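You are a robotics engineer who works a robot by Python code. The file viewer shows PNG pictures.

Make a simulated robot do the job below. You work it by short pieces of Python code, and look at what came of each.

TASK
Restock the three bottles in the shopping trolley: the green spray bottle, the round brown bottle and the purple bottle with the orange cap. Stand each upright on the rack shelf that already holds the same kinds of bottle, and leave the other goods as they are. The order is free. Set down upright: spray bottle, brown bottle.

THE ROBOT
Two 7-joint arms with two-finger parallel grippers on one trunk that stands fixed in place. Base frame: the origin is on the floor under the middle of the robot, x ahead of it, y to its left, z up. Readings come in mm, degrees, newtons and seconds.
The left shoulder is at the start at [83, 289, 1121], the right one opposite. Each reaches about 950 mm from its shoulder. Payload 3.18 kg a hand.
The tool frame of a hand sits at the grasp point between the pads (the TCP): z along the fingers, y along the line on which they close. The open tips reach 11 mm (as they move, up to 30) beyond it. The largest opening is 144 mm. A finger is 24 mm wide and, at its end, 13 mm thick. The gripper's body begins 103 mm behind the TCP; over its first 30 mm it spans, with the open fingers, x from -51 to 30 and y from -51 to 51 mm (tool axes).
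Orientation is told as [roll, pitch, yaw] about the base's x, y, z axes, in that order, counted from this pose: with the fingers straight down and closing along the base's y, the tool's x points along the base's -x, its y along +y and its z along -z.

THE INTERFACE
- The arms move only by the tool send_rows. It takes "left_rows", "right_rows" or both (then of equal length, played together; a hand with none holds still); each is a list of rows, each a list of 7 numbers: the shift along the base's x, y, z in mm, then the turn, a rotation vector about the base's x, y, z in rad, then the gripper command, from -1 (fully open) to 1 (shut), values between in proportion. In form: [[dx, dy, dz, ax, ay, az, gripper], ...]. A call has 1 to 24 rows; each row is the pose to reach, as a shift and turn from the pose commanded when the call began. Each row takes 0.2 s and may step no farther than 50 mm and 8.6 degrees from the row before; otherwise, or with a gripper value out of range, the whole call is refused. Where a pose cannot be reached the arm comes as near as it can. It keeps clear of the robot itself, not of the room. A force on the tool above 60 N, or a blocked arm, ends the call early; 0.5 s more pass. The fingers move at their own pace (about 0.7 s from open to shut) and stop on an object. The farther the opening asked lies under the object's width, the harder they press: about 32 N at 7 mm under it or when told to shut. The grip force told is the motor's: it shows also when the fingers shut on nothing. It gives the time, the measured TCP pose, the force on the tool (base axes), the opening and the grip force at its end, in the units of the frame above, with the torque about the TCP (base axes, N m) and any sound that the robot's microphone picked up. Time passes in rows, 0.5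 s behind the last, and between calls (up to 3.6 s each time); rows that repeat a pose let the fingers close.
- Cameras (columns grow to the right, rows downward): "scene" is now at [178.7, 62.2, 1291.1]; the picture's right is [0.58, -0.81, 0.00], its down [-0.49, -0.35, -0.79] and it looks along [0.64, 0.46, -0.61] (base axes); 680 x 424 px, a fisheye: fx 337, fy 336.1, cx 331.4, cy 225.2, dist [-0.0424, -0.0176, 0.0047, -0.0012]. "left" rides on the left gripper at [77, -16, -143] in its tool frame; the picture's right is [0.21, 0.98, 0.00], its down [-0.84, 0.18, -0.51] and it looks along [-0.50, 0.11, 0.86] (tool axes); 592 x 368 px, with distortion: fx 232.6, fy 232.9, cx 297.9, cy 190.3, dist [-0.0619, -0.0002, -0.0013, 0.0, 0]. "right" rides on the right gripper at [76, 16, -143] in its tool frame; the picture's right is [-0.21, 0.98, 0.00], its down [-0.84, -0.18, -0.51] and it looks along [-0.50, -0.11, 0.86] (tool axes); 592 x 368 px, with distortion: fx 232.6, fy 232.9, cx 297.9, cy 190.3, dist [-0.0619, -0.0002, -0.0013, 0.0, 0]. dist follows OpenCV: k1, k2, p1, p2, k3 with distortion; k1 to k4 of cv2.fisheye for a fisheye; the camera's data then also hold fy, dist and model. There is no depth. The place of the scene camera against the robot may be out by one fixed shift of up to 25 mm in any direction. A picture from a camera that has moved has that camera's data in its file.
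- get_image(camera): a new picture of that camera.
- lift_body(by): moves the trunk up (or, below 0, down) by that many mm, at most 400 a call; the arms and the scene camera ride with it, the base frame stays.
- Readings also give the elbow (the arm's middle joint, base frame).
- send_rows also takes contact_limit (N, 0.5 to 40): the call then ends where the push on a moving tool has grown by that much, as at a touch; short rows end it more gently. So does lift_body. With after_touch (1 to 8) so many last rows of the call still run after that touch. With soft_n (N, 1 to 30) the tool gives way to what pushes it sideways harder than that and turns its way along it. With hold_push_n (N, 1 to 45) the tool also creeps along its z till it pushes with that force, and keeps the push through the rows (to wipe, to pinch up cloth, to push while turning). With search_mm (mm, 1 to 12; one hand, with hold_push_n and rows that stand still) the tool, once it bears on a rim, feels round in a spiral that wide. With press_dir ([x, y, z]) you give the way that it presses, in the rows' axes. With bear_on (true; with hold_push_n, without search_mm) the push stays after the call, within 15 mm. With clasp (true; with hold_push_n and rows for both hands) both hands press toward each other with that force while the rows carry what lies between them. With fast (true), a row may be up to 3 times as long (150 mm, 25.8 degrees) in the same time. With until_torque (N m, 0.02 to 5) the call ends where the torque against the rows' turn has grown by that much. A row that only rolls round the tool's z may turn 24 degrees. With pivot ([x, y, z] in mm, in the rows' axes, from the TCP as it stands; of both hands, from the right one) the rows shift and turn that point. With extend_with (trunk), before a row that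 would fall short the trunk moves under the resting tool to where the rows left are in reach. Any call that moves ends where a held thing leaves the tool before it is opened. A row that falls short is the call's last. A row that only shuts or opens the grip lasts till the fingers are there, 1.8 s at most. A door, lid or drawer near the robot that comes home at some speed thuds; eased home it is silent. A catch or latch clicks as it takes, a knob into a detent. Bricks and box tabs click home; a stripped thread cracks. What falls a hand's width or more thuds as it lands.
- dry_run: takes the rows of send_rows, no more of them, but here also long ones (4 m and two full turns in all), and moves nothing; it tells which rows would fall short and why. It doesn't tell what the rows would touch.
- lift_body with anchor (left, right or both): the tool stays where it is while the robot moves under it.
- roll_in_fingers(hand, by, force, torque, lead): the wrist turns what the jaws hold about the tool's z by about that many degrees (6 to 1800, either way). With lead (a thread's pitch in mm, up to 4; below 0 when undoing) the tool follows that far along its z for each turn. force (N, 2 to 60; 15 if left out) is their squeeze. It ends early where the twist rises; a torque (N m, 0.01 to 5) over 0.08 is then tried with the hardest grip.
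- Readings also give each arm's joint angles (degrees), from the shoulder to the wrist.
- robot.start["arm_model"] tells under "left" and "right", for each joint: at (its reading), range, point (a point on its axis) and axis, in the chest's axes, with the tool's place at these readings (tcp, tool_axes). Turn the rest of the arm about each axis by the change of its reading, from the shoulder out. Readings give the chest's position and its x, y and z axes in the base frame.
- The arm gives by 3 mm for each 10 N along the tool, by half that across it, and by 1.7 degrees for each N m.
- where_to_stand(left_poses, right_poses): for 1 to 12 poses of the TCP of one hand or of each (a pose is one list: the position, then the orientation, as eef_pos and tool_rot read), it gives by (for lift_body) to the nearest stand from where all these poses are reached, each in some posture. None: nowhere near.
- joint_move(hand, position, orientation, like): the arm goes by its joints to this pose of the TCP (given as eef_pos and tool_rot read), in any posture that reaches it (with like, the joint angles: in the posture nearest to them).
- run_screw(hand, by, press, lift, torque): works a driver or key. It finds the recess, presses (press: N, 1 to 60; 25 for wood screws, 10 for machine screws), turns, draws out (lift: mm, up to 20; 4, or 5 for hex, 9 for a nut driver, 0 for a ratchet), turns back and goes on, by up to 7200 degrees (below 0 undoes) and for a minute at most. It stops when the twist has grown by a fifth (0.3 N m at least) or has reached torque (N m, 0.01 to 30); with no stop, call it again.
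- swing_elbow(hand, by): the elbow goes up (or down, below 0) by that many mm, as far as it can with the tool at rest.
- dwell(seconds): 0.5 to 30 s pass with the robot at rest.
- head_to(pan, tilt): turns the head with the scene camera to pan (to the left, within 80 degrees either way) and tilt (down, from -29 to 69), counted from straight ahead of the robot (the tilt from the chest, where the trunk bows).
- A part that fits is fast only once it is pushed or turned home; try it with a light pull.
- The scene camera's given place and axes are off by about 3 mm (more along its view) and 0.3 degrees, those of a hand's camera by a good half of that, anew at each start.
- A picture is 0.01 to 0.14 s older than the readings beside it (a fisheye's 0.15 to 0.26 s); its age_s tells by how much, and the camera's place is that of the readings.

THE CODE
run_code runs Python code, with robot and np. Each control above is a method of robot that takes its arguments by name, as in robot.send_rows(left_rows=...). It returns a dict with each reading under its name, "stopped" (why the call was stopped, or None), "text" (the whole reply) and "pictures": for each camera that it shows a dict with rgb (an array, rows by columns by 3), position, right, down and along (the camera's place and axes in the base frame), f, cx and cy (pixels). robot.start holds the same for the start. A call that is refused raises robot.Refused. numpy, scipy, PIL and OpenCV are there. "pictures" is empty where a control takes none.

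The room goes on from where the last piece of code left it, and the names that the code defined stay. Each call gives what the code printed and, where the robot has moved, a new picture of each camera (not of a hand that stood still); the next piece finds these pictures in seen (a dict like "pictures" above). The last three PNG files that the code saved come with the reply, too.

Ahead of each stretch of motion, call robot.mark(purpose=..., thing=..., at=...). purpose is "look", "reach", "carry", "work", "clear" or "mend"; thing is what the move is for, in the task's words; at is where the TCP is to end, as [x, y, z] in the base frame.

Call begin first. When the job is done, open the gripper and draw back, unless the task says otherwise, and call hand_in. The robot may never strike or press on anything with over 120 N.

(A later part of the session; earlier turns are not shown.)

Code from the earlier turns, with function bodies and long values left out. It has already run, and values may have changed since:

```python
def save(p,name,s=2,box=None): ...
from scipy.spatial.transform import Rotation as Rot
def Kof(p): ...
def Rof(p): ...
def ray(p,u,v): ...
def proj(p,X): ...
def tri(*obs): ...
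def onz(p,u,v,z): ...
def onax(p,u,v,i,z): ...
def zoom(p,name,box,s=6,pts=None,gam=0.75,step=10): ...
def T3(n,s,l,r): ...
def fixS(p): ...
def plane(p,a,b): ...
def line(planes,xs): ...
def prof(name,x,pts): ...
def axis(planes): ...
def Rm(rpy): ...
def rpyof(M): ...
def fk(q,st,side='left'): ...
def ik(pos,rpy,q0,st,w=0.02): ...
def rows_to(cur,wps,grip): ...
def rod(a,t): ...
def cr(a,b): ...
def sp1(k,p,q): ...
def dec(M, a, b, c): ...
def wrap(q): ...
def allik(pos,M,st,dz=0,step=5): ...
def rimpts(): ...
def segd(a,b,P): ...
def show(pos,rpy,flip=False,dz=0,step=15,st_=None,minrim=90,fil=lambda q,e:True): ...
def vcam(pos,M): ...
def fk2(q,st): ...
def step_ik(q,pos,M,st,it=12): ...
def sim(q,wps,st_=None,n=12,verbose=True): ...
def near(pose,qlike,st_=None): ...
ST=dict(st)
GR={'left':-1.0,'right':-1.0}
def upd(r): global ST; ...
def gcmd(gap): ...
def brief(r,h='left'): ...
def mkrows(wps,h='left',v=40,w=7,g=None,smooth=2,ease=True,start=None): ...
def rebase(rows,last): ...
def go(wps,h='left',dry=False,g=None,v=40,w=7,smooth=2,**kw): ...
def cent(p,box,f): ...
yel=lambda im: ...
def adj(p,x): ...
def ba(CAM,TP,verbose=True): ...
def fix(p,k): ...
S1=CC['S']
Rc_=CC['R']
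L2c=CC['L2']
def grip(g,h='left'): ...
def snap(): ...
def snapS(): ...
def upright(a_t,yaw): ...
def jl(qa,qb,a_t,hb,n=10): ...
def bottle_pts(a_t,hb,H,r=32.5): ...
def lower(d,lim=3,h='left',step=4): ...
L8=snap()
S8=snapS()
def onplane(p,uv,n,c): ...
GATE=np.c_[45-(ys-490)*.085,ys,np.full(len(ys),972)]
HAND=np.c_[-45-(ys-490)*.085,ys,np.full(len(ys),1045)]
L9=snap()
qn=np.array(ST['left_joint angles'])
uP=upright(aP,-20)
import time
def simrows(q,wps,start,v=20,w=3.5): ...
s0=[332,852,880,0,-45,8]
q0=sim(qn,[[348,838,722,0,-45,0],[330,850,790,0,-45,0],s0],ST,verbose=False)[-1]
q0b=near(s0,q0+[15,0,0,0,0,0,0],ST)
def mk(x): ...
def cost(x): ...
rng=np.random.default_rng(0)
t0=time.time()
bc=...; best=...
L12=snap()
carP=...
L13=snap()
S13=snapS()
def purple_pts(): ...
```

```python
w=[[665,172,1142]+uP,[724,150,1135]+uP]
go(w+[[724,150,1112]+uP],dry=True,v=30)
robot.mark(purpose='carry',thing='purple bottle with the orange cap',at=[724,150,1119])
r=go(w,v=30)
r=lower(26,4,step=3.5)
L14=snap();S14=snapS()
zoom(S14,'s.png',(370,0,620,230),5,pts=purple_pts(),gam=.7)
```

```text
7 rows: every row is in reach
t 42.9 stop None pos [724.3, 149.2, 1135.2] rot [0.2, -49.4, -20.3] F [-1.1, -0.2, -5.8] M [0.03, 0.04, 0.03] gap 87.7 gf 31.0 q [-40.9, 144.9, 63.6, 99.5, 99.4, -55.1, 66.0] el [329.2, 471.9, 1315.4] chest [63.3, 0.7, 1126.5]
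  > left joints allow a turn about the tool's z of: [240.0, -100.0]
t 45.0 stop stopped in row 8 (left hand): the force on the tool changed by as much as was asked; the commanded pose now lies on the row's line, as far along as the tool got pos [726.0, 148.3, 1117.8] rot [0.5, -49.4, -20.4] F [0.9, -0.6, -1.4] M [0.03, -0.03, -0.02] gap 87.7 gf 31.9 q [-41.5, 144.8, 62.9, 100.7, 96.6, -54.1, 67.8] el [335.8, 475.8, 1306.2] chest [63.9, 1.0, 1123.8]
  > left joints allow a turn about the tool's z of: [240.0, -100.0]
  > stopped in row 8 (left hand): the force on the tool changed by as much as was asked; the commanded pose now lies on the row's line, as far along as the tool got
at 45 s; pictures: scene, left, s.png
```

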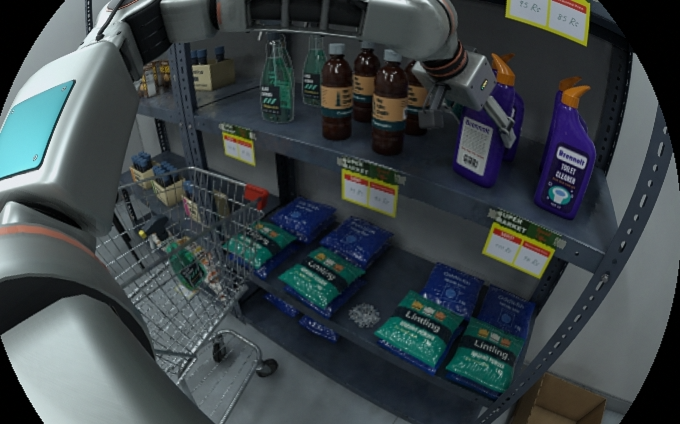

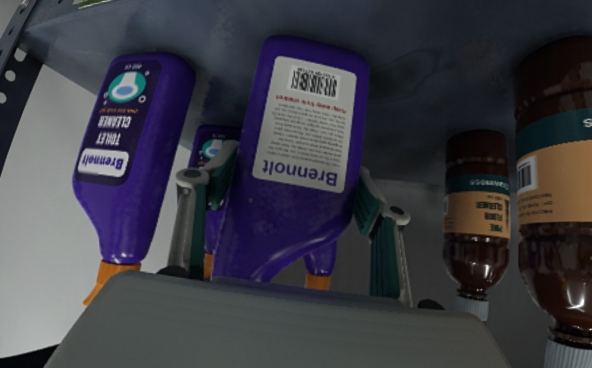

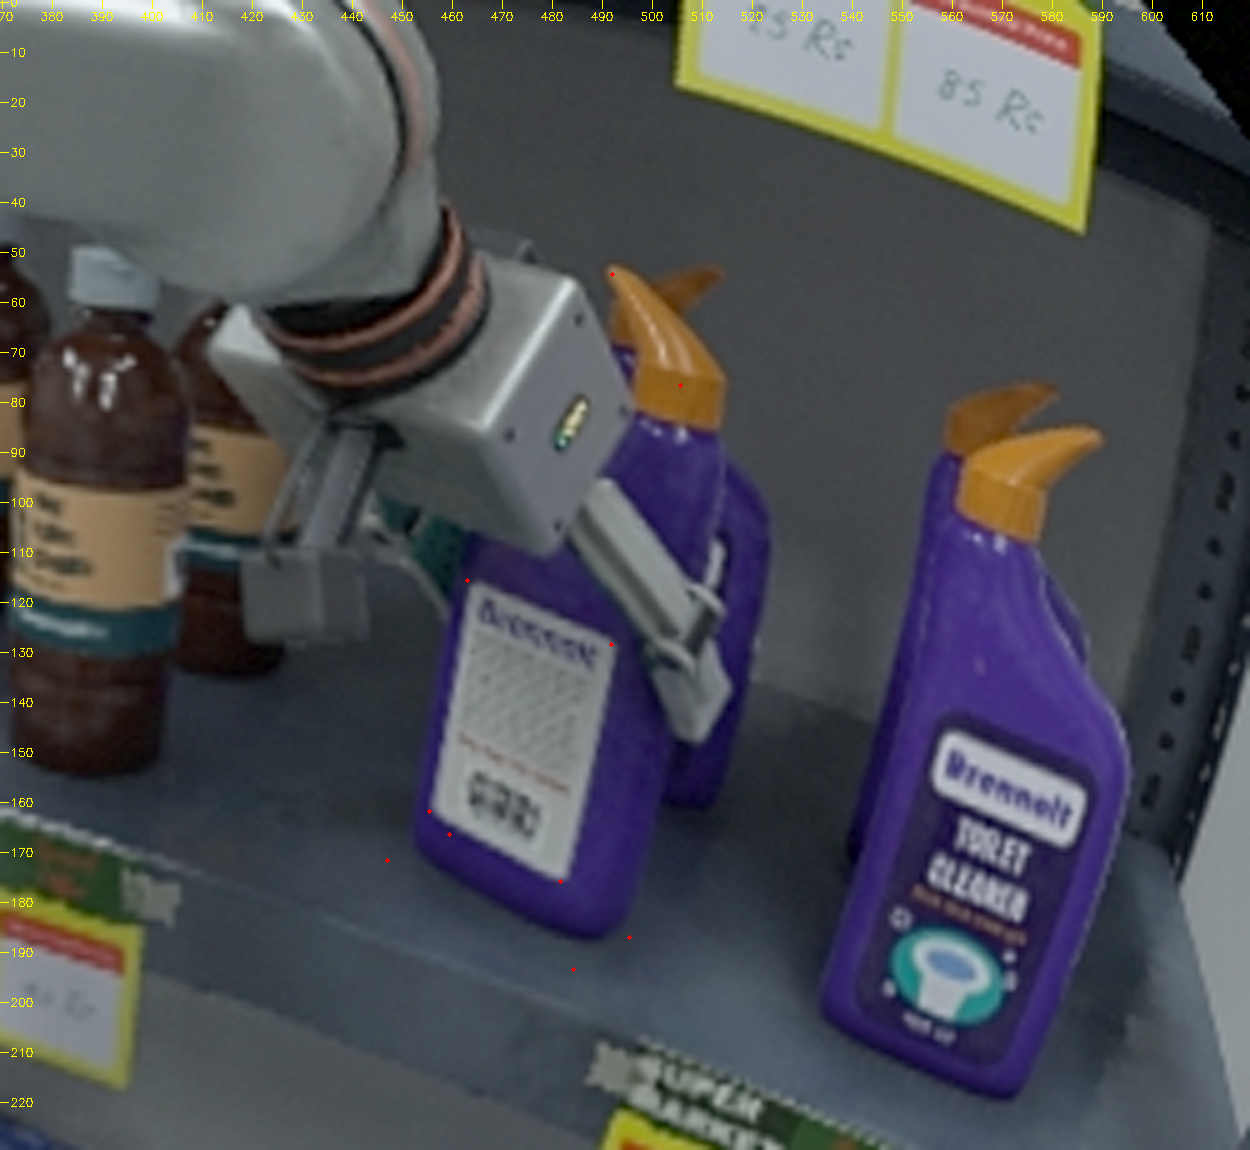

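```python
print('lip',onax(S1,590,15,0,660),onax(S1,612,25,0,660),onax(Rc_,540,347,0,660),onax(Rc_,590,331,0,660),onax(L13,32,329,0,660),onax(L13,60,343,0,660))
print('tag',onax(L8,535.5,351,0,658),onax(L8,506,354,0,658))
print('spray hole',tri((L12,166.3,102),(L9,226.5,86.7),(L2c,352,145)),'trig',tri((L12,191.5,60),(L9,240.5,57.5),(L2c,349,110)))
axis([plane(L12,(208,88),(236,15)),plane(L9,(250.5,72),(273,8)),plane(L2c,(330.5,124),(334,52)),plane(S8,(162,234),(198,280))])
gS=[405,757,777,0,-70,0]
show(gS[:3],gS[3:],step=10,st_=ST,minrim=60,fil=lambda q,e:q[4]>-20 and e[2]>1100 and q[1]>90)
show([378,757,925],gS[3:],step=10,st_=ST,minrim=60,fil=lambda q,e:q[4]>-20 and e[2]>1100 and q[1]>90)
show([725,542,1203],[0,-56.4,0],step=10,st_=ST,minrim=60,fil=lambda q,e:q[4]>0 and q[1]>90)
show([590,545,1220],[0,-56.4,0],step=10,st_=ST,minrim=60,fil=lambda q,e:q[4]>0 and q[1]>90)
```

```text
lip [ 660.    -3.3 1360.1] [ 660.   -40.1 1360.4] [ 660.   329.6 1365.4] [ 660.   415.7 1365.7] [ 660.  -128.9 1363.7] [ 660.   -67.5 1359.9]
tag [ 658.   799.6 1307.7] [ 658.   748.9 1309.2]
spray hole (array([339.2, 753.8, 836.9]), array([0.5, 0.5, 0.6])) trig (array([354.7, 755. , 784.6]), array([0.6, 0.4, 0.7]))
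dir [-225.1   -5.5  974.3] lean x -13.0 y -0.3 [1.6 1.1 0.1]
   590 [449.6 760. ]
   690 [426.5 759.4]
   790 [403.5 758.9]
[405, 757, 777] [0, -70, 0]  0 84
  75 106 -123 90 52 47 9 | m24 e 6 646 1137 r66
  51 103 -107 90 59 55 3 | m40 e 40 651 1156 r86
  21 103 -85 90 64 64 -1 | m44 e 76 651 1170 r105
  -7 105 -65 90 69 73 -5 | m42 e 115 649 1178 r122
  -28 108 -52 90 72 82 -8 | m38 e 153 643 1180 r137
  -43 113 -46 90 75 91 -10 | m23 e 191 634 1176 r150
  -54 117 -43 90 78 100 -12 | m12 e 227 622 1167 r161
  -63 122 -42 90 80 109 -14 | m3 e 260 608 1152 r170
[378, 757, 925] [0, -70, 0]  0 73
  81 127 -104 103 13 30 55 | m20 e -106 597 1175 r82
  69 126 -100 103 31 35 39 | m21 e -81 603 1211 r107
  56 125 -96 103 43 42 27 | m22 e -51 606 1243 r115
  43 124 -92 103 52 50 18 | m23 e -15 608 1270 r121
  29 124 -87 103 58 59 12 | m23 e 24 608 1290 r125
  16 125 -83 103 62 69 6 | m22 e 67 606 1303 r126
  3 126 -79 103 65 79 2 | m21 e 110 602 1309 r126
  -9 128 -76 103 67 89 -2 | m19 e 154 596 1307 r126
  -21 130 -73 103 68 100 -6 | m17 e 197 588 1298 r126
  -32 132 -71 103 68 111 -9 | m15 e 237 579 1282 r126
  -42 135 -70 103 68 122 -13 | m12 e 274 569 1258 r126
  -52 137 -70 103 67 134 -18 | m10 e 306 559 1229 r126
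  -52 137 -70 103 -13 -134 -98 | m10 e 306 559 1229 r126
  -62 140 -70 103 63 149 -24 | m4 e 332 547 1195 r126
  -62 140 -70 103 5 -149 -83 | m4 e 332 547 1195 r126
[725, 542, 1203] [0, -56.4, 0]  0 58
  -7 130 15 88 124 -36 25 | m17 e 179 564 1341 r375
  -5 136 6 88 137 -29 15 | m11 e 180 539 1370 r397
  -5 143 -1 88 155 -24 -1 | m4 e 184 510 1394 r418
  -46 111 80 88 102 -70 41 | m20 e 217 619 1206 r286
  -29 113 57 88 105 -61 39 | m34 e 202 613 1241 r314
  -18 118 39 88 110 -53 36 | m29 e 191 602 1276 r336
  -11 123 26 88 116 -44 31 | m24 e 183 586 1310 r354
[590, 545, 1220] [0, -56.4, 0]  0 35
  27 130 -9 109 126 -38 26 | m17 e 45 572 1349 r319
  24 138 -14 109 137 -30 15 | m9 e 44 541 1383 r350
  -46 95 94 109 108 -88 50 | m20 e 132 650 1157 r210
  15 99 28 109 110 -78 47 | m35 e 105 647 1194 r220
  26 106 10 109 112 -67 44 | m35 e 82 637 1233 r234
  29 114 2 109 115 -57 39 | m33 e 64 621 1273 r257
  28 122 -4 109 119 -47 34 | m25 e 51 599 1312 r287
at 45 s; pictures: none, as the robot has not moved
```

```python
robot.mark(purpose='clear',thing='purple bottle with the orange cap',at=[610,200,1160])
grip(gcmd(114))
w=[[675,167,1135]+uP+[25],[605,205,1160]+uP,[550,370,1180,0,-50,-8],[500,540,1190,0,-52,5]]
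go(w,dry=True,v=45)
r=go(w,v=45)
L15=snap();S15=snapS()
AS=[378,757,935,0,-70,0];qAS=near(AS,[0,128,-78,103,66,82,1],ST);print(qAS)
aS=Rm(gS[3:]).T@np.array([-.229,-.01,.9734]);aS/=np.linalg.norm(aS)
jl(np.array(ST['left_joint angles']),qAS,aS,0)
zoom(S15,'s.png',(240,0,620,230),4,gam=.7,step=20)
```

```text
t 45.6 stop None pos [726.3, 148.4, 1117.4] rot [0.3, -49.4, -20.3] F [0.0, 0.7, 0.3] M [-0.03, 0.01, 0.01] gap 113.5 gf 0.1 q [-41.6, 144.8, 62.9, 100.7, 96.6, -54.0, 67.8] el [335.8, 475.8, 1306.2] chest [63.9, 1.0, 1123.9]
  > left joints allow a turn about the tool's z of: [240.0, -100.0]
13 rows: every row is in reach
t 48.8 stop None pos [497.4, 538.5, 1191.2] rot [-0.4, -51.9, 5.4] F [0.2, 0.4, 0.6] M [-0.02, -0.04, 0.0] gap 113.5 gf 0.0 q [0.4, 84.3, 55.9, 123.2, 117.1, -109.4, 67.0] el [96.7, 650.3, 1113.0] chest [62.5, -1.3, 1128.3]
  > left joints allow a turn about the tool's z of: [240.0, -100.0]
[ -2.5 127.3 -77.5 103.1  65.3  82.8   1.2]
   0.10 [ 547.  491. 1142.] tilt 9 bottom [ 547.  491. 1142.] el [ 107.  652. 1134.] wr [ 359.  509. 1307.]
   0.20 [ 585.  462. 1087.] tilt 13 bottom [ 585.  462. 1087.] el [ 114.  650. 1154.] wr [ 403.  506. 1254.]
   0.30 [ 609.  452. 1030.] tilt 16 bottom [ 609.  452. 1030.] el [ 121.  647. 1174.] wr [ 429.  512. 1194.]
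   0.40 [620. 462. 974.] tilt 17 bottom [620. 462. 974.] el [ 125.  644. 1193.] wr [ 437.  529. 1132.]
   0.50 [616. 490. 925.] tilt 16 bottom [616. 490. 925.] el [ 128.  639. 1212.] wr [ 425.  556. 1074.]
   0.60 [595. 533. 887.] tilt 15 bottom [595. 533. 887.] el [ 130.  633. 1232.] wr [ 394.  593. 1026.]
   0.70 [558. 587. 866.] tilt 12 bottom [558. 587. 866.] el [ 131.  627. 1252.] wr [348. 636. 994.]
   0.80 [508. 646. 866.] tilt 10 bottom [508. 646. 866.] el [ 130.  618. 1273.] wr [287. 681. 981.]
   0.90 [446. 704. 888.] tilt 10 bottom [446. 704. 888.] el [ 129.  608. 1294.] wr [217. 723. 990.]
   1.00 [378. 757. 935.] tilt 13 bottom [378. 757. 935.] el [ 127.  595. 1317.] wr [ 142.  757. 1021.]
at 49 s; pictures: scene, left, s.png
```

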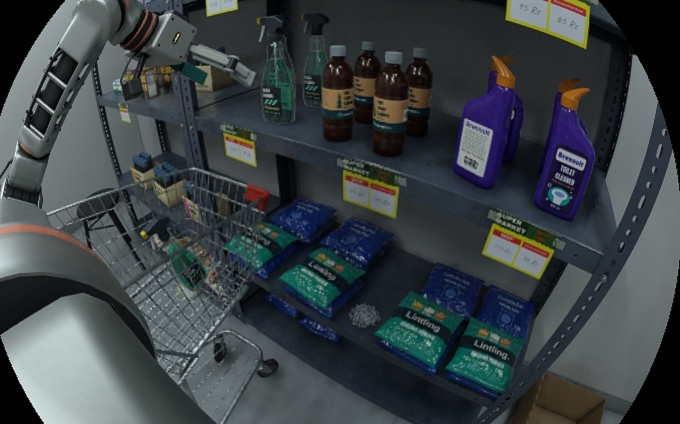

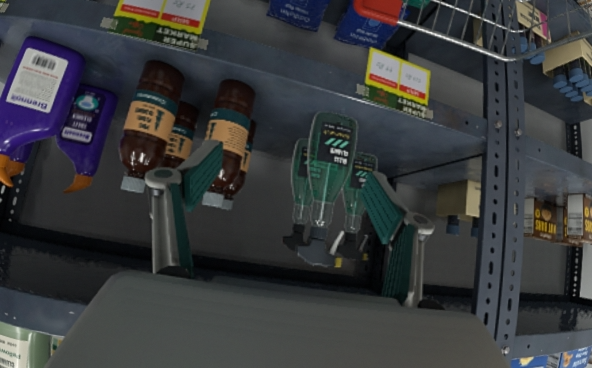

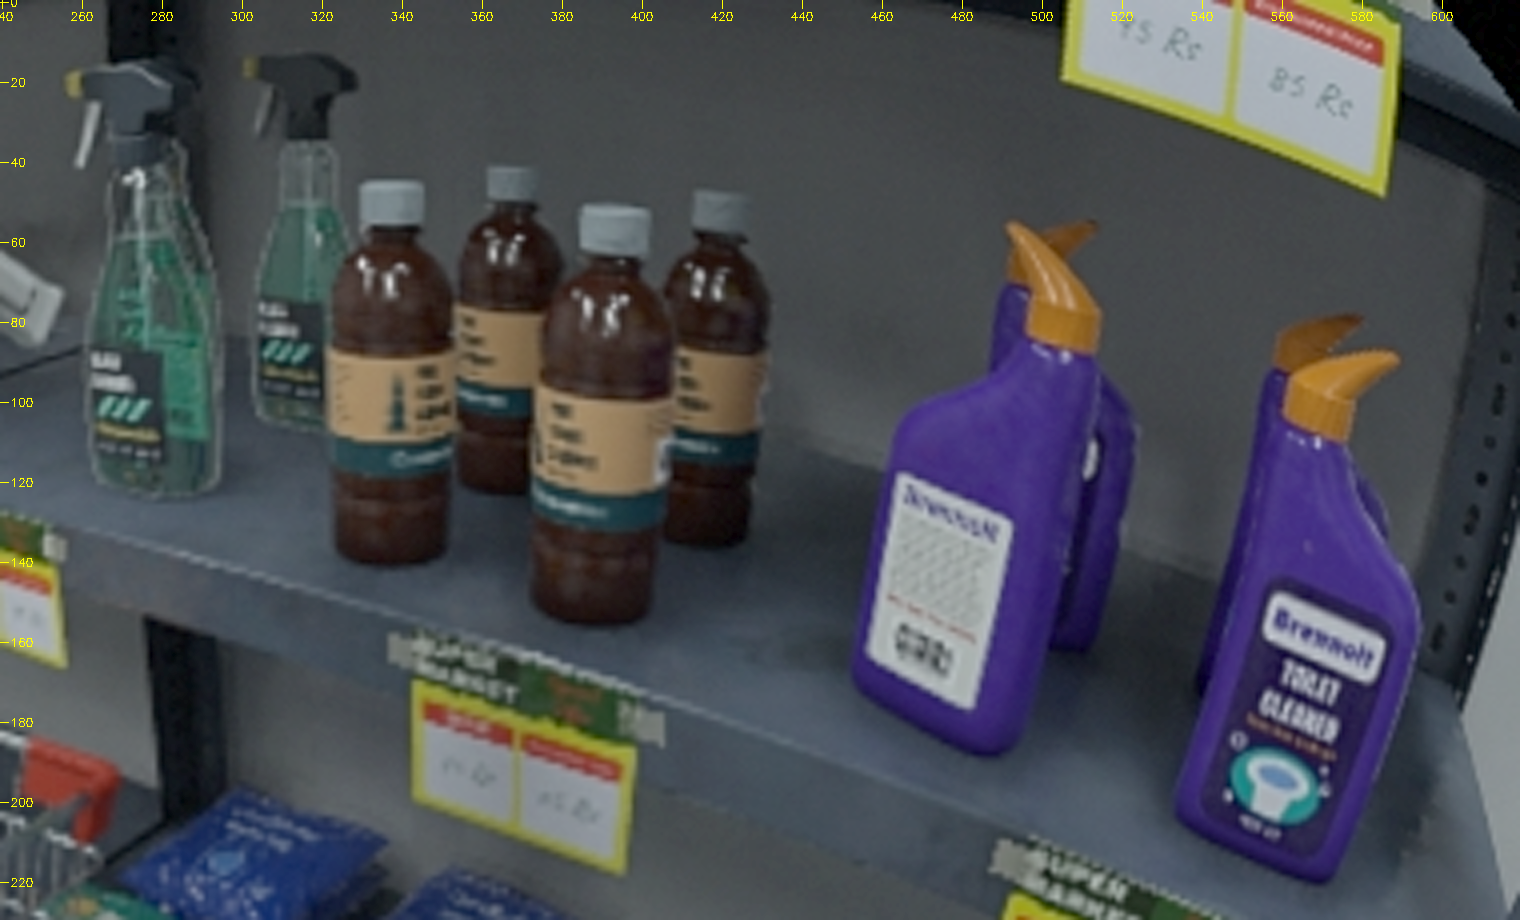

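```python
def handpts(gap):
    g=gap/2;pts=[]
    for s in(-1,1):
        for x in(-12,12):pts+=[[x,s*g,17],[x,s*(g+13),17],[x,s*(g+26),-48],[x,s*(g+15),-15]]
        for x in(-51,30):pts+=[[x,s*51,-103],[x,s*51,-175]]
    pts+=[[100,-16+a,-143+b] for a in(-22,22) for b in(-20,20)]
    return np.array(pts,float)
xs=np.arange(0,640,10.);ys=np.arange(610,960,10.)
OBS=np.r_[np.c_[xs,469.8+.2187*xs,968.8-.192*xs],np.c_[xs,978-.0415*xs,974.7-.2267*xs],np.c_[np.full(len(ys),640),ys,np.full(len(ys),840)],GATE,HAND]
SPR=np.array([[x,755,z] for x,z in[(340,845),(355,850),(375,856),(396,861),(420,858)]],float)
from scipy.spatial import cKDTree
def clear(Q,gap,extra=SPR):
    T=cKDTree(np.r_[OBS,extra]);H=handpts(gap);dh=da=1e9;xm=0
    for q in Q:
        P,M,_=fk2(q,ST);W=P[-1]+H@M.T;dh=min(dh,T.query(W)[0].min());xm=max(xm,W[:,0].max())
        arm=np.r_[np.linspace(P[1],P[3],8),np.linspace(P[3],P[5],8),np.linspace(P[5],P[-1]-150*M[:,2],3)];da=min(da,T.query(arm)[0].min())
    return 'hand %.0f arm-axis %.0f xmax %.0f'%(dh,da,xm)
qn=np.array(ST['left_joint angles'])
for pose in([378,757,1000,0,-70,0],[378,757,1050,0,-70,0],[378,757,1080,0,-70,0],[378,775,1060,0,-65,0]):
    for like in([0,140,-75,100,55,85,15],[25,138,-75,100,45,60,30]):
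        qb=near(pose,like,ST);Q=np.linspace(qn,qb,30);Q2=sim(qb,[[378,757,925,0,-70,0],[380,757,800,0,-70,0],gS],ST,verbose=False)
        print(pose,qb.round(),clear(Q,114),'minz %.0f'%min(fk2(q,ST)[0][-1][2] for q in Q),'| then',Q2[-1].round(),fk2(Q2[-1],ST)[0][3].round(),clear(Q2,65,SPR[:0]))
```

```text
[378, 757, 1000, 0, -70, 0] [  1. 136. -80. 105.  63.  83.   8.] hand 5 arm-axis 106 xmax 648 minz 900 | then [ -1. 103. -70.  89.  67.  70.  -3.] [ 101.  649. 1175.] hand 149 arm-axis 107 xmax 425
[378, 757, 1000, 0, -70, 0] [ 30. 133. -83. 105.  53.  56.  23.] hand 76 arm-axis 153 xmax 653 minz 980 | then [ 38. 102. -98.  89.  61.  59.   1.] [  56.  650. 1162.] hand 149 arm-axis 86 xmax 425
[378, 757, 1050, 0, -70, 0] [  2. 142. -81. 106.  60.  84.  14.] hand 26 arm-axis 130 xmax 649 minz 926 | then [  1. 103. -71.  89.  67.  69.  -3.] [  99.  649. 1175.] hand 149 arm-axis 106 xmax 425
[378, 757, 1050, 0, -70, 0] [ 29. 138. -81. 106.  50.  57.  30.] hand 104 arm-axis 153 xmax 655 minz 1016 | then [  40.  102. -100.   89.   61.   58.    2.] [  54.  650. 1161.] hand 149 arm-axis 84 xmax 425
[378, 757, 1080, 0, -70, 0] [  2. 145. -81. 105.  59.  85.  17.] hand 39 arm-axis 142 xmax 650 minz 937 | then [  1. 103. -71.  89.  67.  69.  -3.] [ 100.  649. 1175.] hand 149 arm-axis 107 xmax 425
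[378, 757, 1080, 0, -70, 0] [ 27. 142. -79. 105.  49.  59.  33.] hand 119 arm-axis 153 xmax 656 minz 1033 | then [  40.  102. -100.   89.   61.   58.    2.] [  54.  650. 1161.] hand 149 arm-axis 84 xmax 425
[378, 775, 1060, 0, -65, 0] [ -1. 144. -81. 101.  57.  83.  21.] hand 32 arm-axis 137 xmax 650 minz 922 | then [  2. 103. -71.  89.  67.  69.  -3.] [  98.  649. 1175.] hand 149 arm-axis 106 xmax 425
[378, 775, 1060, 0, -65, 0] [ 21. 140. -78. 101.  47.  61.  36.] hand 105 arm-axis 153 xmax 660 minz 1008 | then [ 37. 102. -97.  89.  61.  59.   1.] [  57.  650. 1163.] hand 149 arm-axis 86 xmax 425
at 49 s; pictures: none, as the robot has not moved
```

```python
AS=[378,757,935,0,-70,0];qAS=near(AS,[-5,129,-77,103,66,85,0],ST)
for pose in([440,690,1130,0,-55,10],[420,720,1120,0,-55,15],[400,730,1150,0,-60,10]):
    for like in([50,125,-55,110,120,-45,20],[40,138,-55,110,130,-20,0]):
        qb=near(pose,like,ST);Q=np.linspace(qn,qb,30);Q2=np.linspace(qb,qAS,30)
        print(pose,qb.round(),clear(Q,114),'minz %.0f'%min(fk2(q,ST)[0][-1][2] for q in Q),'| then',clear(Q2,114),'minz %.0f'%min(fk2(q,ST)[0][-1][2] for q in Q2),'travel %.0f'%(abs(qb-qn).max()+abs(qAS-qb).max()))
```

```text
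[440, 690, 1130, 0, -55, 10] [ 65. 131. -53. 116. 122. -40.  13.] hand 224 arm-axis 153 xmax 570 minz 1130 | then hand 79 arm-axis 129 xmax 515 minz 935 travel 234
[440, 690, 1130, 0, -55, 10] [ 51. 139. -52. 116. 139. -27.  -5.] hand 220 arm-axis 153 xmax 572 minz 1111 | then hand 78 arm-axis 129 xmax 506 minz 935 travel 220
[420, 720, 1120, 0, -55, 15] [ 65. 134. -56. 115. 119. -37.  15.] hand 223 arm-axis 153 xmax 571 minz 1120 | then hand 79 arm-axis 129 xmax 500 minz 935 travel 235
[420, 720, 1120, 0, -55, 15] [ 51. 141. -56. 115. 135. -24.  -3.] hand 211 arm-axis 153 xmax 573 minz 1103 | then hand 78 arm-axis 129 xmax 492 minz 935 travel 221
[400, 730, 1150, 0, -60, 10] [ 77. 133. -60. 112. 129. -43.   1.] hand 248 arm-axis 142 xmax 564 minz 1150 | then hand 78 arm-axis 129 xmax 492 minz 935 travel 245
[400, 730, 1150, 0, -60, 10] [ 65. 138. -59. 112. 142. -33. -13.] hand 245 arm-axis 153 xmax 568 minz 1144 | then hand 77 arm-axis 129 xmax 483 minz 935 travel 234
at 49 s; pictures: none, as the robot has not moved
```

```python
mid=[440,690,1115,0,-55,13];qb=near(mid,[48,138,-52,116,125,-25,8],ST);print(qb,clear(np.linspace(qn,qb,30),114),clear(np.linspace(qb,qAS,30),114))
robot.mark(purpose='reach',thing='green spray bottle',at=gS[:3])
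r=upd(robot.joint_move(hand='left',position=mid[:3],orientation=mid[3:],like=qb.tolist()));brief(r)
c=clear(np.linspace(np.array(ST['left_joint angles']),qAS,30),114);print(c)
assert r['stopped'] is None and float(c.split()[1])>50
r=upd(robot.joint_move(hand='left',position=AS[:3],orientation=AS[3:],like=qAS.tolist()));brief(r)
L16=snap()
zoom(L16,'l.png',(200,0,400,200),5,gam=.7)
```

```text
[ 50.1 139.1 -52.8 118.6 126.8 -22.8   6.2] hand 205 arm-axis 153 xmax 575 hand 79 arm-axis 129 xmax 506
t 53.0 stop None pos [440.8, 690.4, 1114.4] rot [0.0, -55.3, 13.0] F [0.0, 0.2, -0.1] M [-0.01, -0.02, 0.0] gap 113.5 gf 0.0 q [52.2, 138.8, -52.5, 118.7, 125.8, -24.4, 7.8] el [-78.1, 547.8, 1322.4] chest [64.4, -0.8, 1123.5]
hand 73 arm-axis 128 xmax 509
t 56.5 stop None pos [378.3, 756.6, 935.7] rot [-0.7, -69.8, 0.4] F [0.7, 0.4, -1.8] M [0.01, 0.01, 0.01] gap 113.5 gf 0.0 q [-2.9, 128.3, -77.6, 103.5, 65.1, 84.0, 1.3] el [132.5, 591.2, 1315.5] chest [64.0, -0.8, 1123.9]
at 56 s; pictures: scene, left, l.png
```

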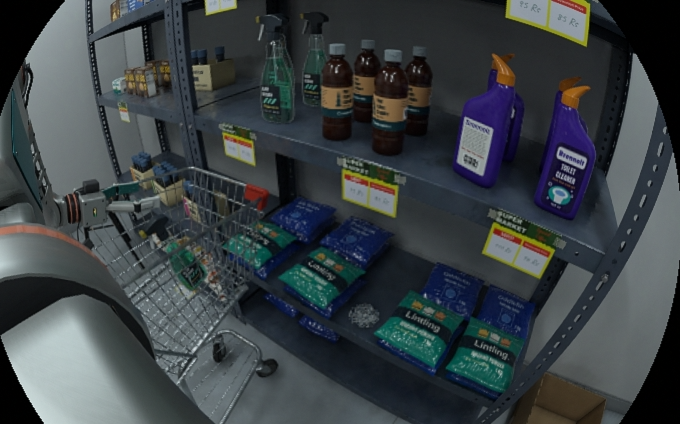

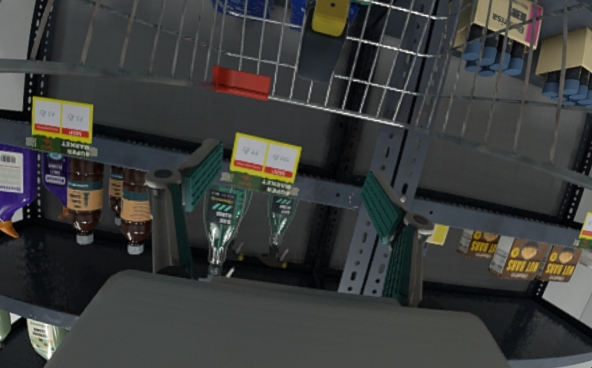

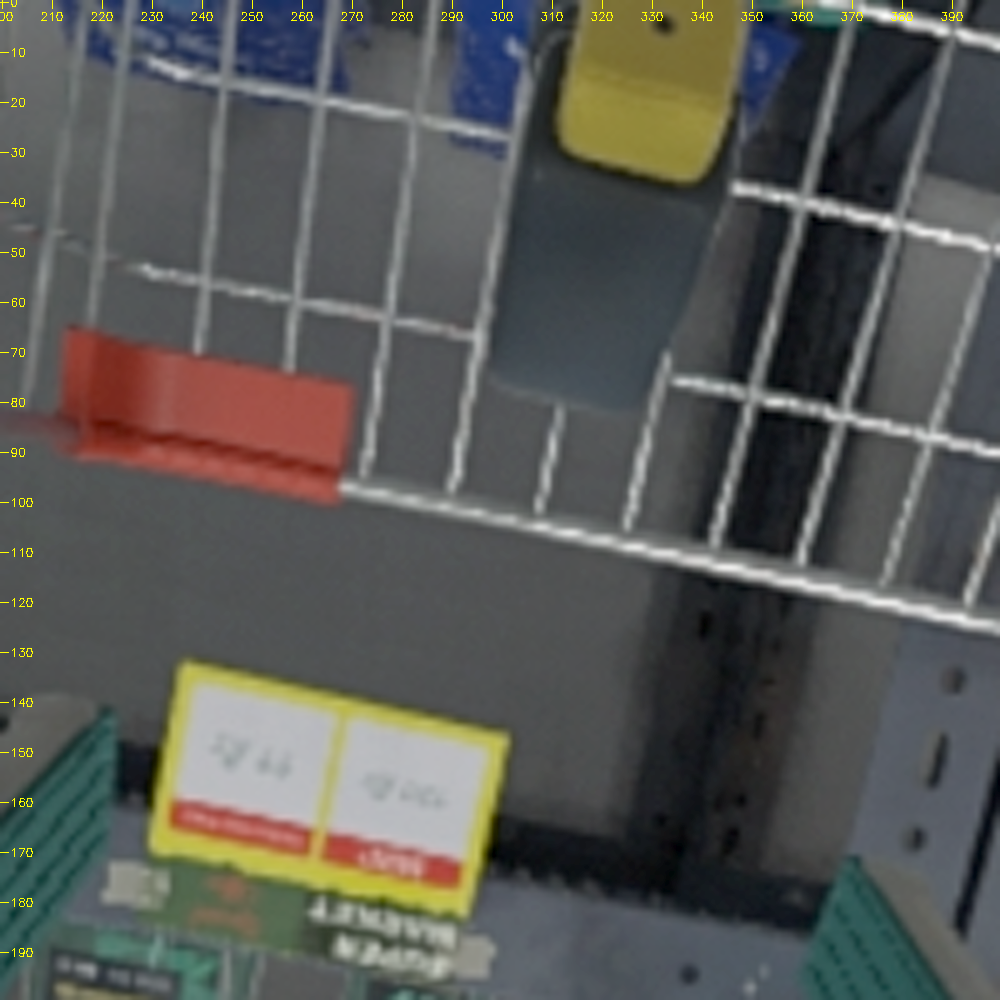

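```python
X,e=tri((L16,332,4.5),(L12,166.3,102),(L9,226.5,86.7));print(X,e)
assert np.linalg.norm(X-[339,753.8,837])<6
gS=[404,757.5,777,0,-70,0]
w=[[384,757,800,0,-70,0],gS+[15]]
robot.mark(purpose='reach',thing='green spray bottle',at=gS[:3])
r=go(w,v=30,g=gcmd(70),smooth=1.5)
L17=snap();S17=snapS()
aw=np.array([-.229,-.01,.9734])
zoom(L17,'l.png',(150,0,450,368),3,gam=.7,step=20,pts=[np.array([403,758,790])+aw*h for h in range(-200,60,10)])
zoom(S17,'s.png',(40,180,230,320),6,gam=.7)
```

```text
[340.  753.5 836.3] [0.5 0.3 0.5]
t 58.7 stop None pos [402.3, 757.6, 777.4] rot [0.3, -70.4, -0.2] F [0.6, 0.1, -1.5] M [-0.01, -0.01, 0.0] gap 70.0 gf 0.0 q [-4.4, 104.0, -67.2, 89.6, 68.4, 72.2, -5.1] el [108.5, 648.9, 1179.7] chest [63.9, -0.9, 1124.0]
  > left joints allow a turn about the tool's z of: [170.0, -180.0]
at 59 s; pictures: scene, left, l.png, s.png
```

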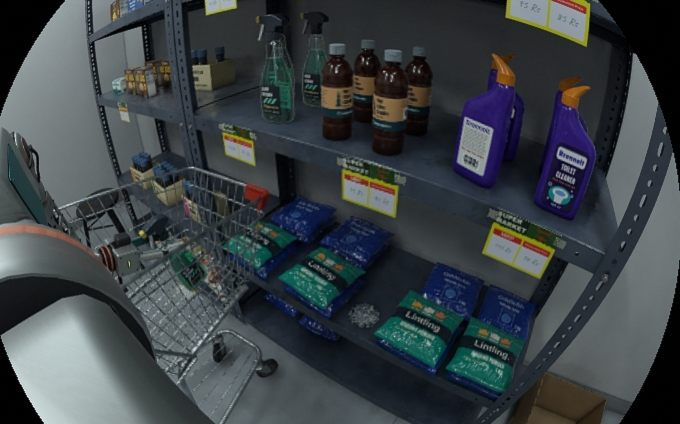

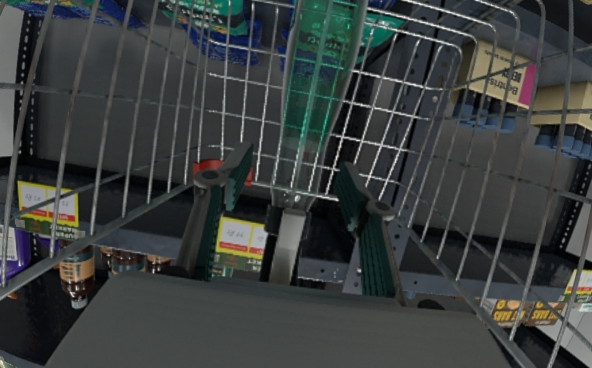

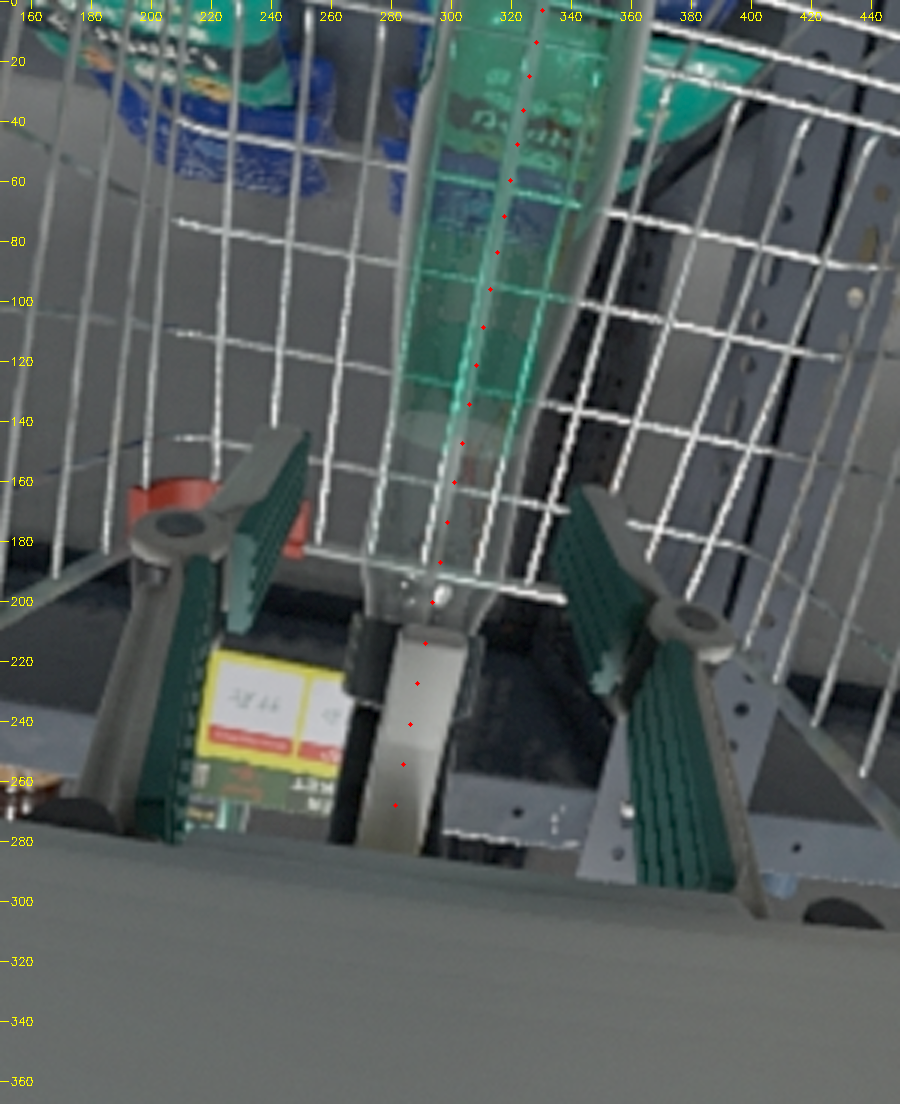

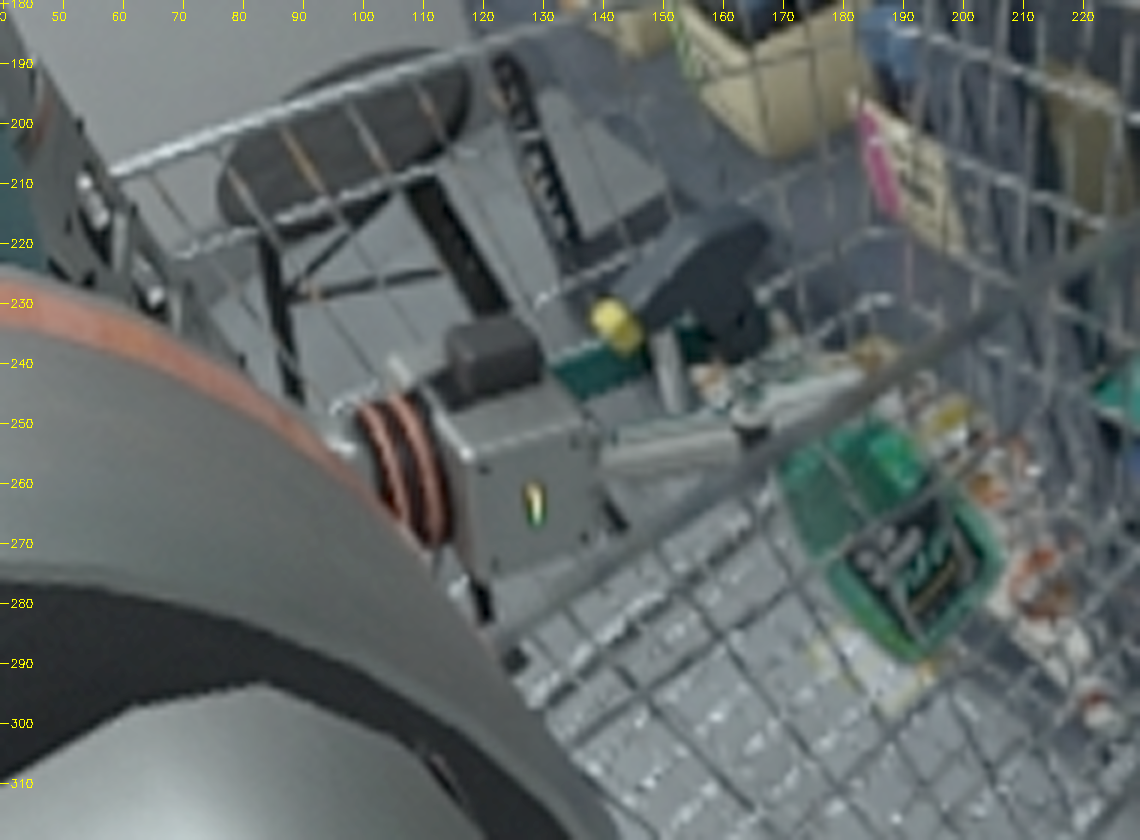

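```python
r=upd(robot.send_rows(left_rows=[[2,-1.5,0,0,0,0,1]]*5));GR['left']=1.;brief(r)
L18=snap();gpos=np.array(ST['left_eef_pos']);MgS=Rm(ST['left_tool_rot'])
assert 20<ST['left_finger_gap']<42
robot.mark(purpose='carry',thing='green spray bottle',at=[728,542,1203])
r=go([[400,757,805,0,-70,0,18],[395,757,890,0,-66,8]],v=30,smooth=1.5)
L19=snap();S19=snapS()
aS=MgS.T@aw
def spray_pts():
    M=Rm(ST['left_tool_rot']);p=np.array(ST['left_eef_pos'])
    W=np.array([np.array([403,756.5,790])+aw*h for h in range(-210,70,20)]+[[339.5,753.6,836.6],[354.7,755,784.6]])
    return (W-gpos)@MgS@M.T+p
zoom(L18,'l0.png',(200,0,400,300),3,gam=.7,step=20)
zoom(L19,'l.png',(200,0,400,300),3,gam=.7,step=20,pts=spray_pts())
zoom(S19,'s.png',(60,130,250,300),6,gam=.7,pts=spray_pts())
```

```text
t 59.8 stop None pos [406.7, 755.8, 776.8] rot [0.8, -70.4, -0.5] F [0.3, -0.4, -0.7] M [-0.01, -0.02, 0.0] gap 33.6 gf 31.8 q [-4.3, 104.0, -66.9, 89.9, 68.7, 71.7, -5.3] el [110.2, 647.0, 1178.3] chest [64.4, 0.9, 1123.2]
  > left joints allow a turn about the tool's z of: [170.0, -180.0]
t 61.5 stop None pos [394.0, 758.4, 887.6] rot [-0.1, -65.6, 8.1] F [-0.5, 0.5, -5.4] M [0.0, 0.09, 0.0] gap 33.6 gf 31.8 q [-5.1, 126.1, -71.6, 107.8, 80.6, 71.2, -1.4] el [137.4, 599.4, 1302.7] chest [63.9, 1.3, 1123.6]
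  > left joints allow a turn about the tool's z of: [170.0, -170.0]
at 62 s; pictures: scene, left, l0.png, l.png, s.png
```

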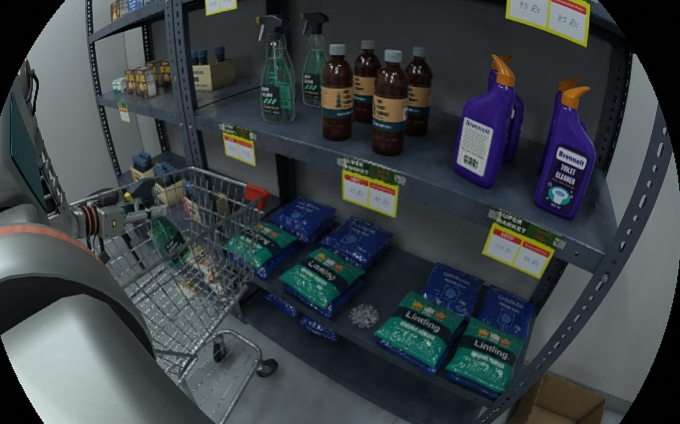

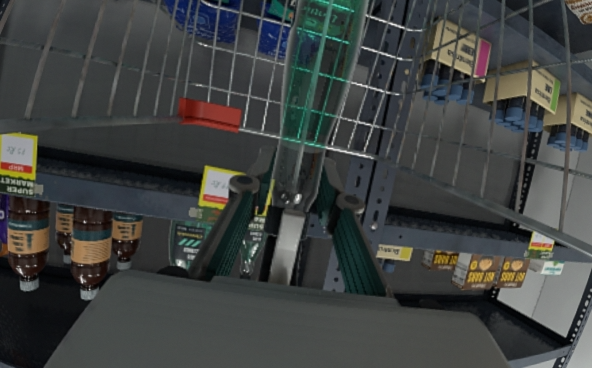

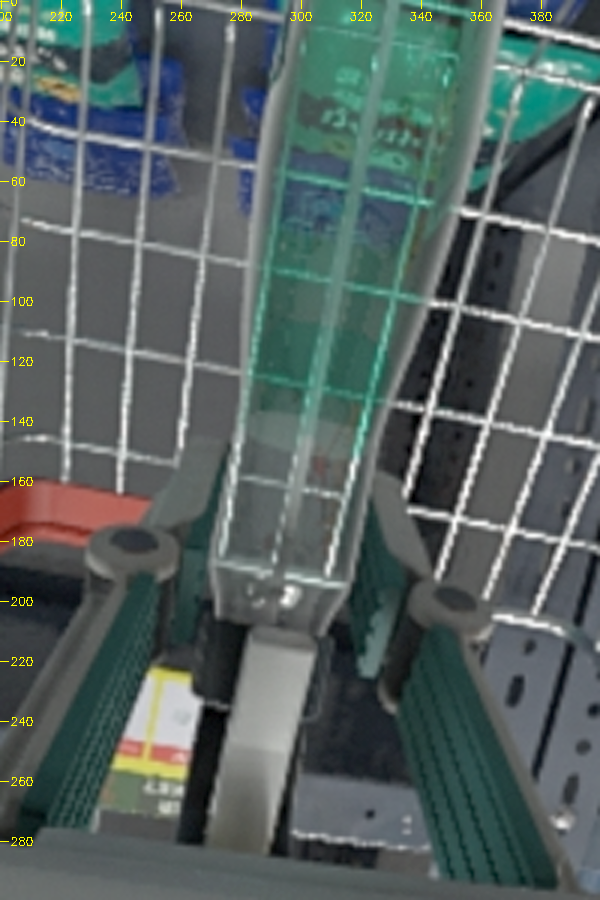

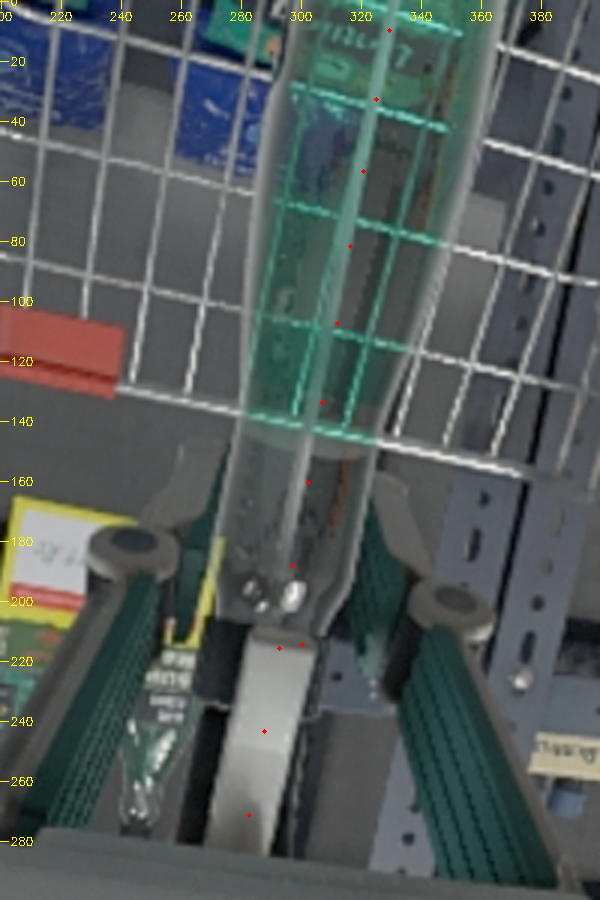

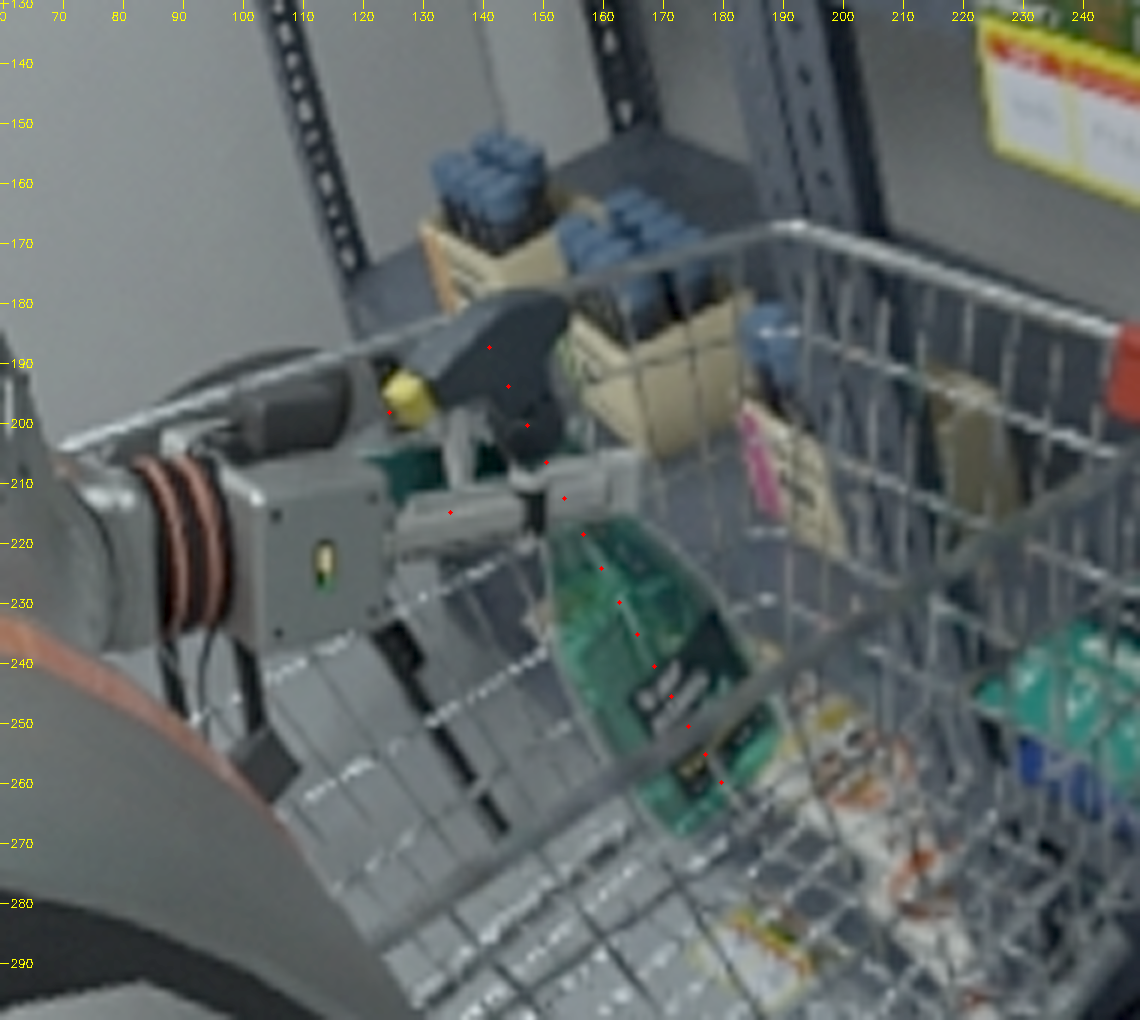

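```python
uS=upright(aS,0);print(uS)
qn=np.array(ST['left_joint angles']);s0=list(ST['left_eef_pos'])+list(ST['left_tool_rot']);q0=near(s0,qn,ST);q0b=near(s0,qn+[15,0,0,0,0,0,0],ST)
endS=[585,545,1222]+uS
def mk(x): return [[x[0],x[1],x[2],0,x[3],x[4]],[x[5],x[6],x[7],0,x[8],x[9]],endS]
def cost(x):
    if x[2]<1000 or x[7]<1150 or x[0]<350 or x[0]>500 or x[5]>560 or x[6]<620:return 1e9
    c=0
    for q in(q0,q0b):
        Q,E=simrows(q,mk(x),s0);d=np.diff(Q,axis=0);c+=np.linalg.norm(d,axis=1).sum()+4*np.abs(d).max()+3*E.max()+(500 if Q[-1][4]<0 else 0)
    return c+3*(abs(x[3]+57)+abs(x[8]+57))
rng=np.random.default_rng(1);best=np.array([410,750,1050,-56,28,470,690,1180,-55,28.]);bc=cost(best);t0=time.time()
while time.time()-t0<40:
    x=best+rng.normal(size=10)*np.array([15,20,15,2,4]*2)*rng.choice([.4,1]);c=cost(x)
    if c<bc:best,bc=x,c
print(best,bc)
for q in(q0,q0b):
    Q,E=simrows(q,mk(best),s0);print(Q[::3].round().astype(int),E.max())
carS=[[float(v) for v in w_] for w_ in mk(best)]
go(carS+[[728,542,1212]+uS],dry=True)
print('front spray edges',[onax(L15,*uv,0,727) for uv in [(309,150),(355,155),(313,250),(340,262)]])
print('brown edges',[onax(L15,*uv,0,728) for uv in [(247,130),(238,185),(232,205)]])
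zoom(L15,'l.png',(180,60,420,290),4.5,gam=.7)
```

```text
[-0.4677264326750547, -57.160411275082495, 0.0]
[ 420.   784.4 1033.2  -58.    31.5  450.   772.4 1178.2  -56.2   25.5] 452.8339848506005
[[ -3 126 -72 108  80  70  -1]
 [ -5 136 -70 114  90  64   5]
 [  4 144 -68 117 103  44  13]
 [ 21 146 -62 117 121  16   9]
 [ 31 146 -56 113 132  -3   6]
 [ 36 145 -49 108 136 -18   7]
 [ 36 144 -43 107 139 -23   7]
 [ 35 143 -37 109 140 -24   7]
 [ 32 143 -30 110 141 -25   8]
 [ 29 141 -23 110 143 -26   8]
 [ 25 140 -16 110 144 -27   8]] 0.1458020951301652
[[  5 125 -75 108  79  64   0]
 [  3 134 -72 114  90  57   5]
 [  5 144 -68 117 103  43  13]
 [ 21 146 -62 117 121  16  10]
 [ 31 146 -56 113 130  -3   7]
 [ 36 144 -49 108 135 -18   8]
 [ 37 144 -42 107 138 -24   8]
 [ 35 143 -37 109 139 -25   9]
 [ 33 142 -30 110 140 -26   9]
 [ 29 141 -23 110 141 -26   9]
 [ 25 140 -16 110 143 -27   9]] 0.100642908677747
19 rows: every row is in reach
front spray edges [array([ 727. ,  594.4, 1088.2]), array([ 727. ,  683.2, 1076.8]), array([ 727. ,  630.4, 1260. ]), array([ 727.,  683., 1274.])]
brown edges [array([ 728. ,  481.7, 1078.3]), array([ 728. ,  485.8, 1174.2]), array([ 728. ,  482.8, 1208.3])]
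at 62 s; pictures: scene, l.png
```

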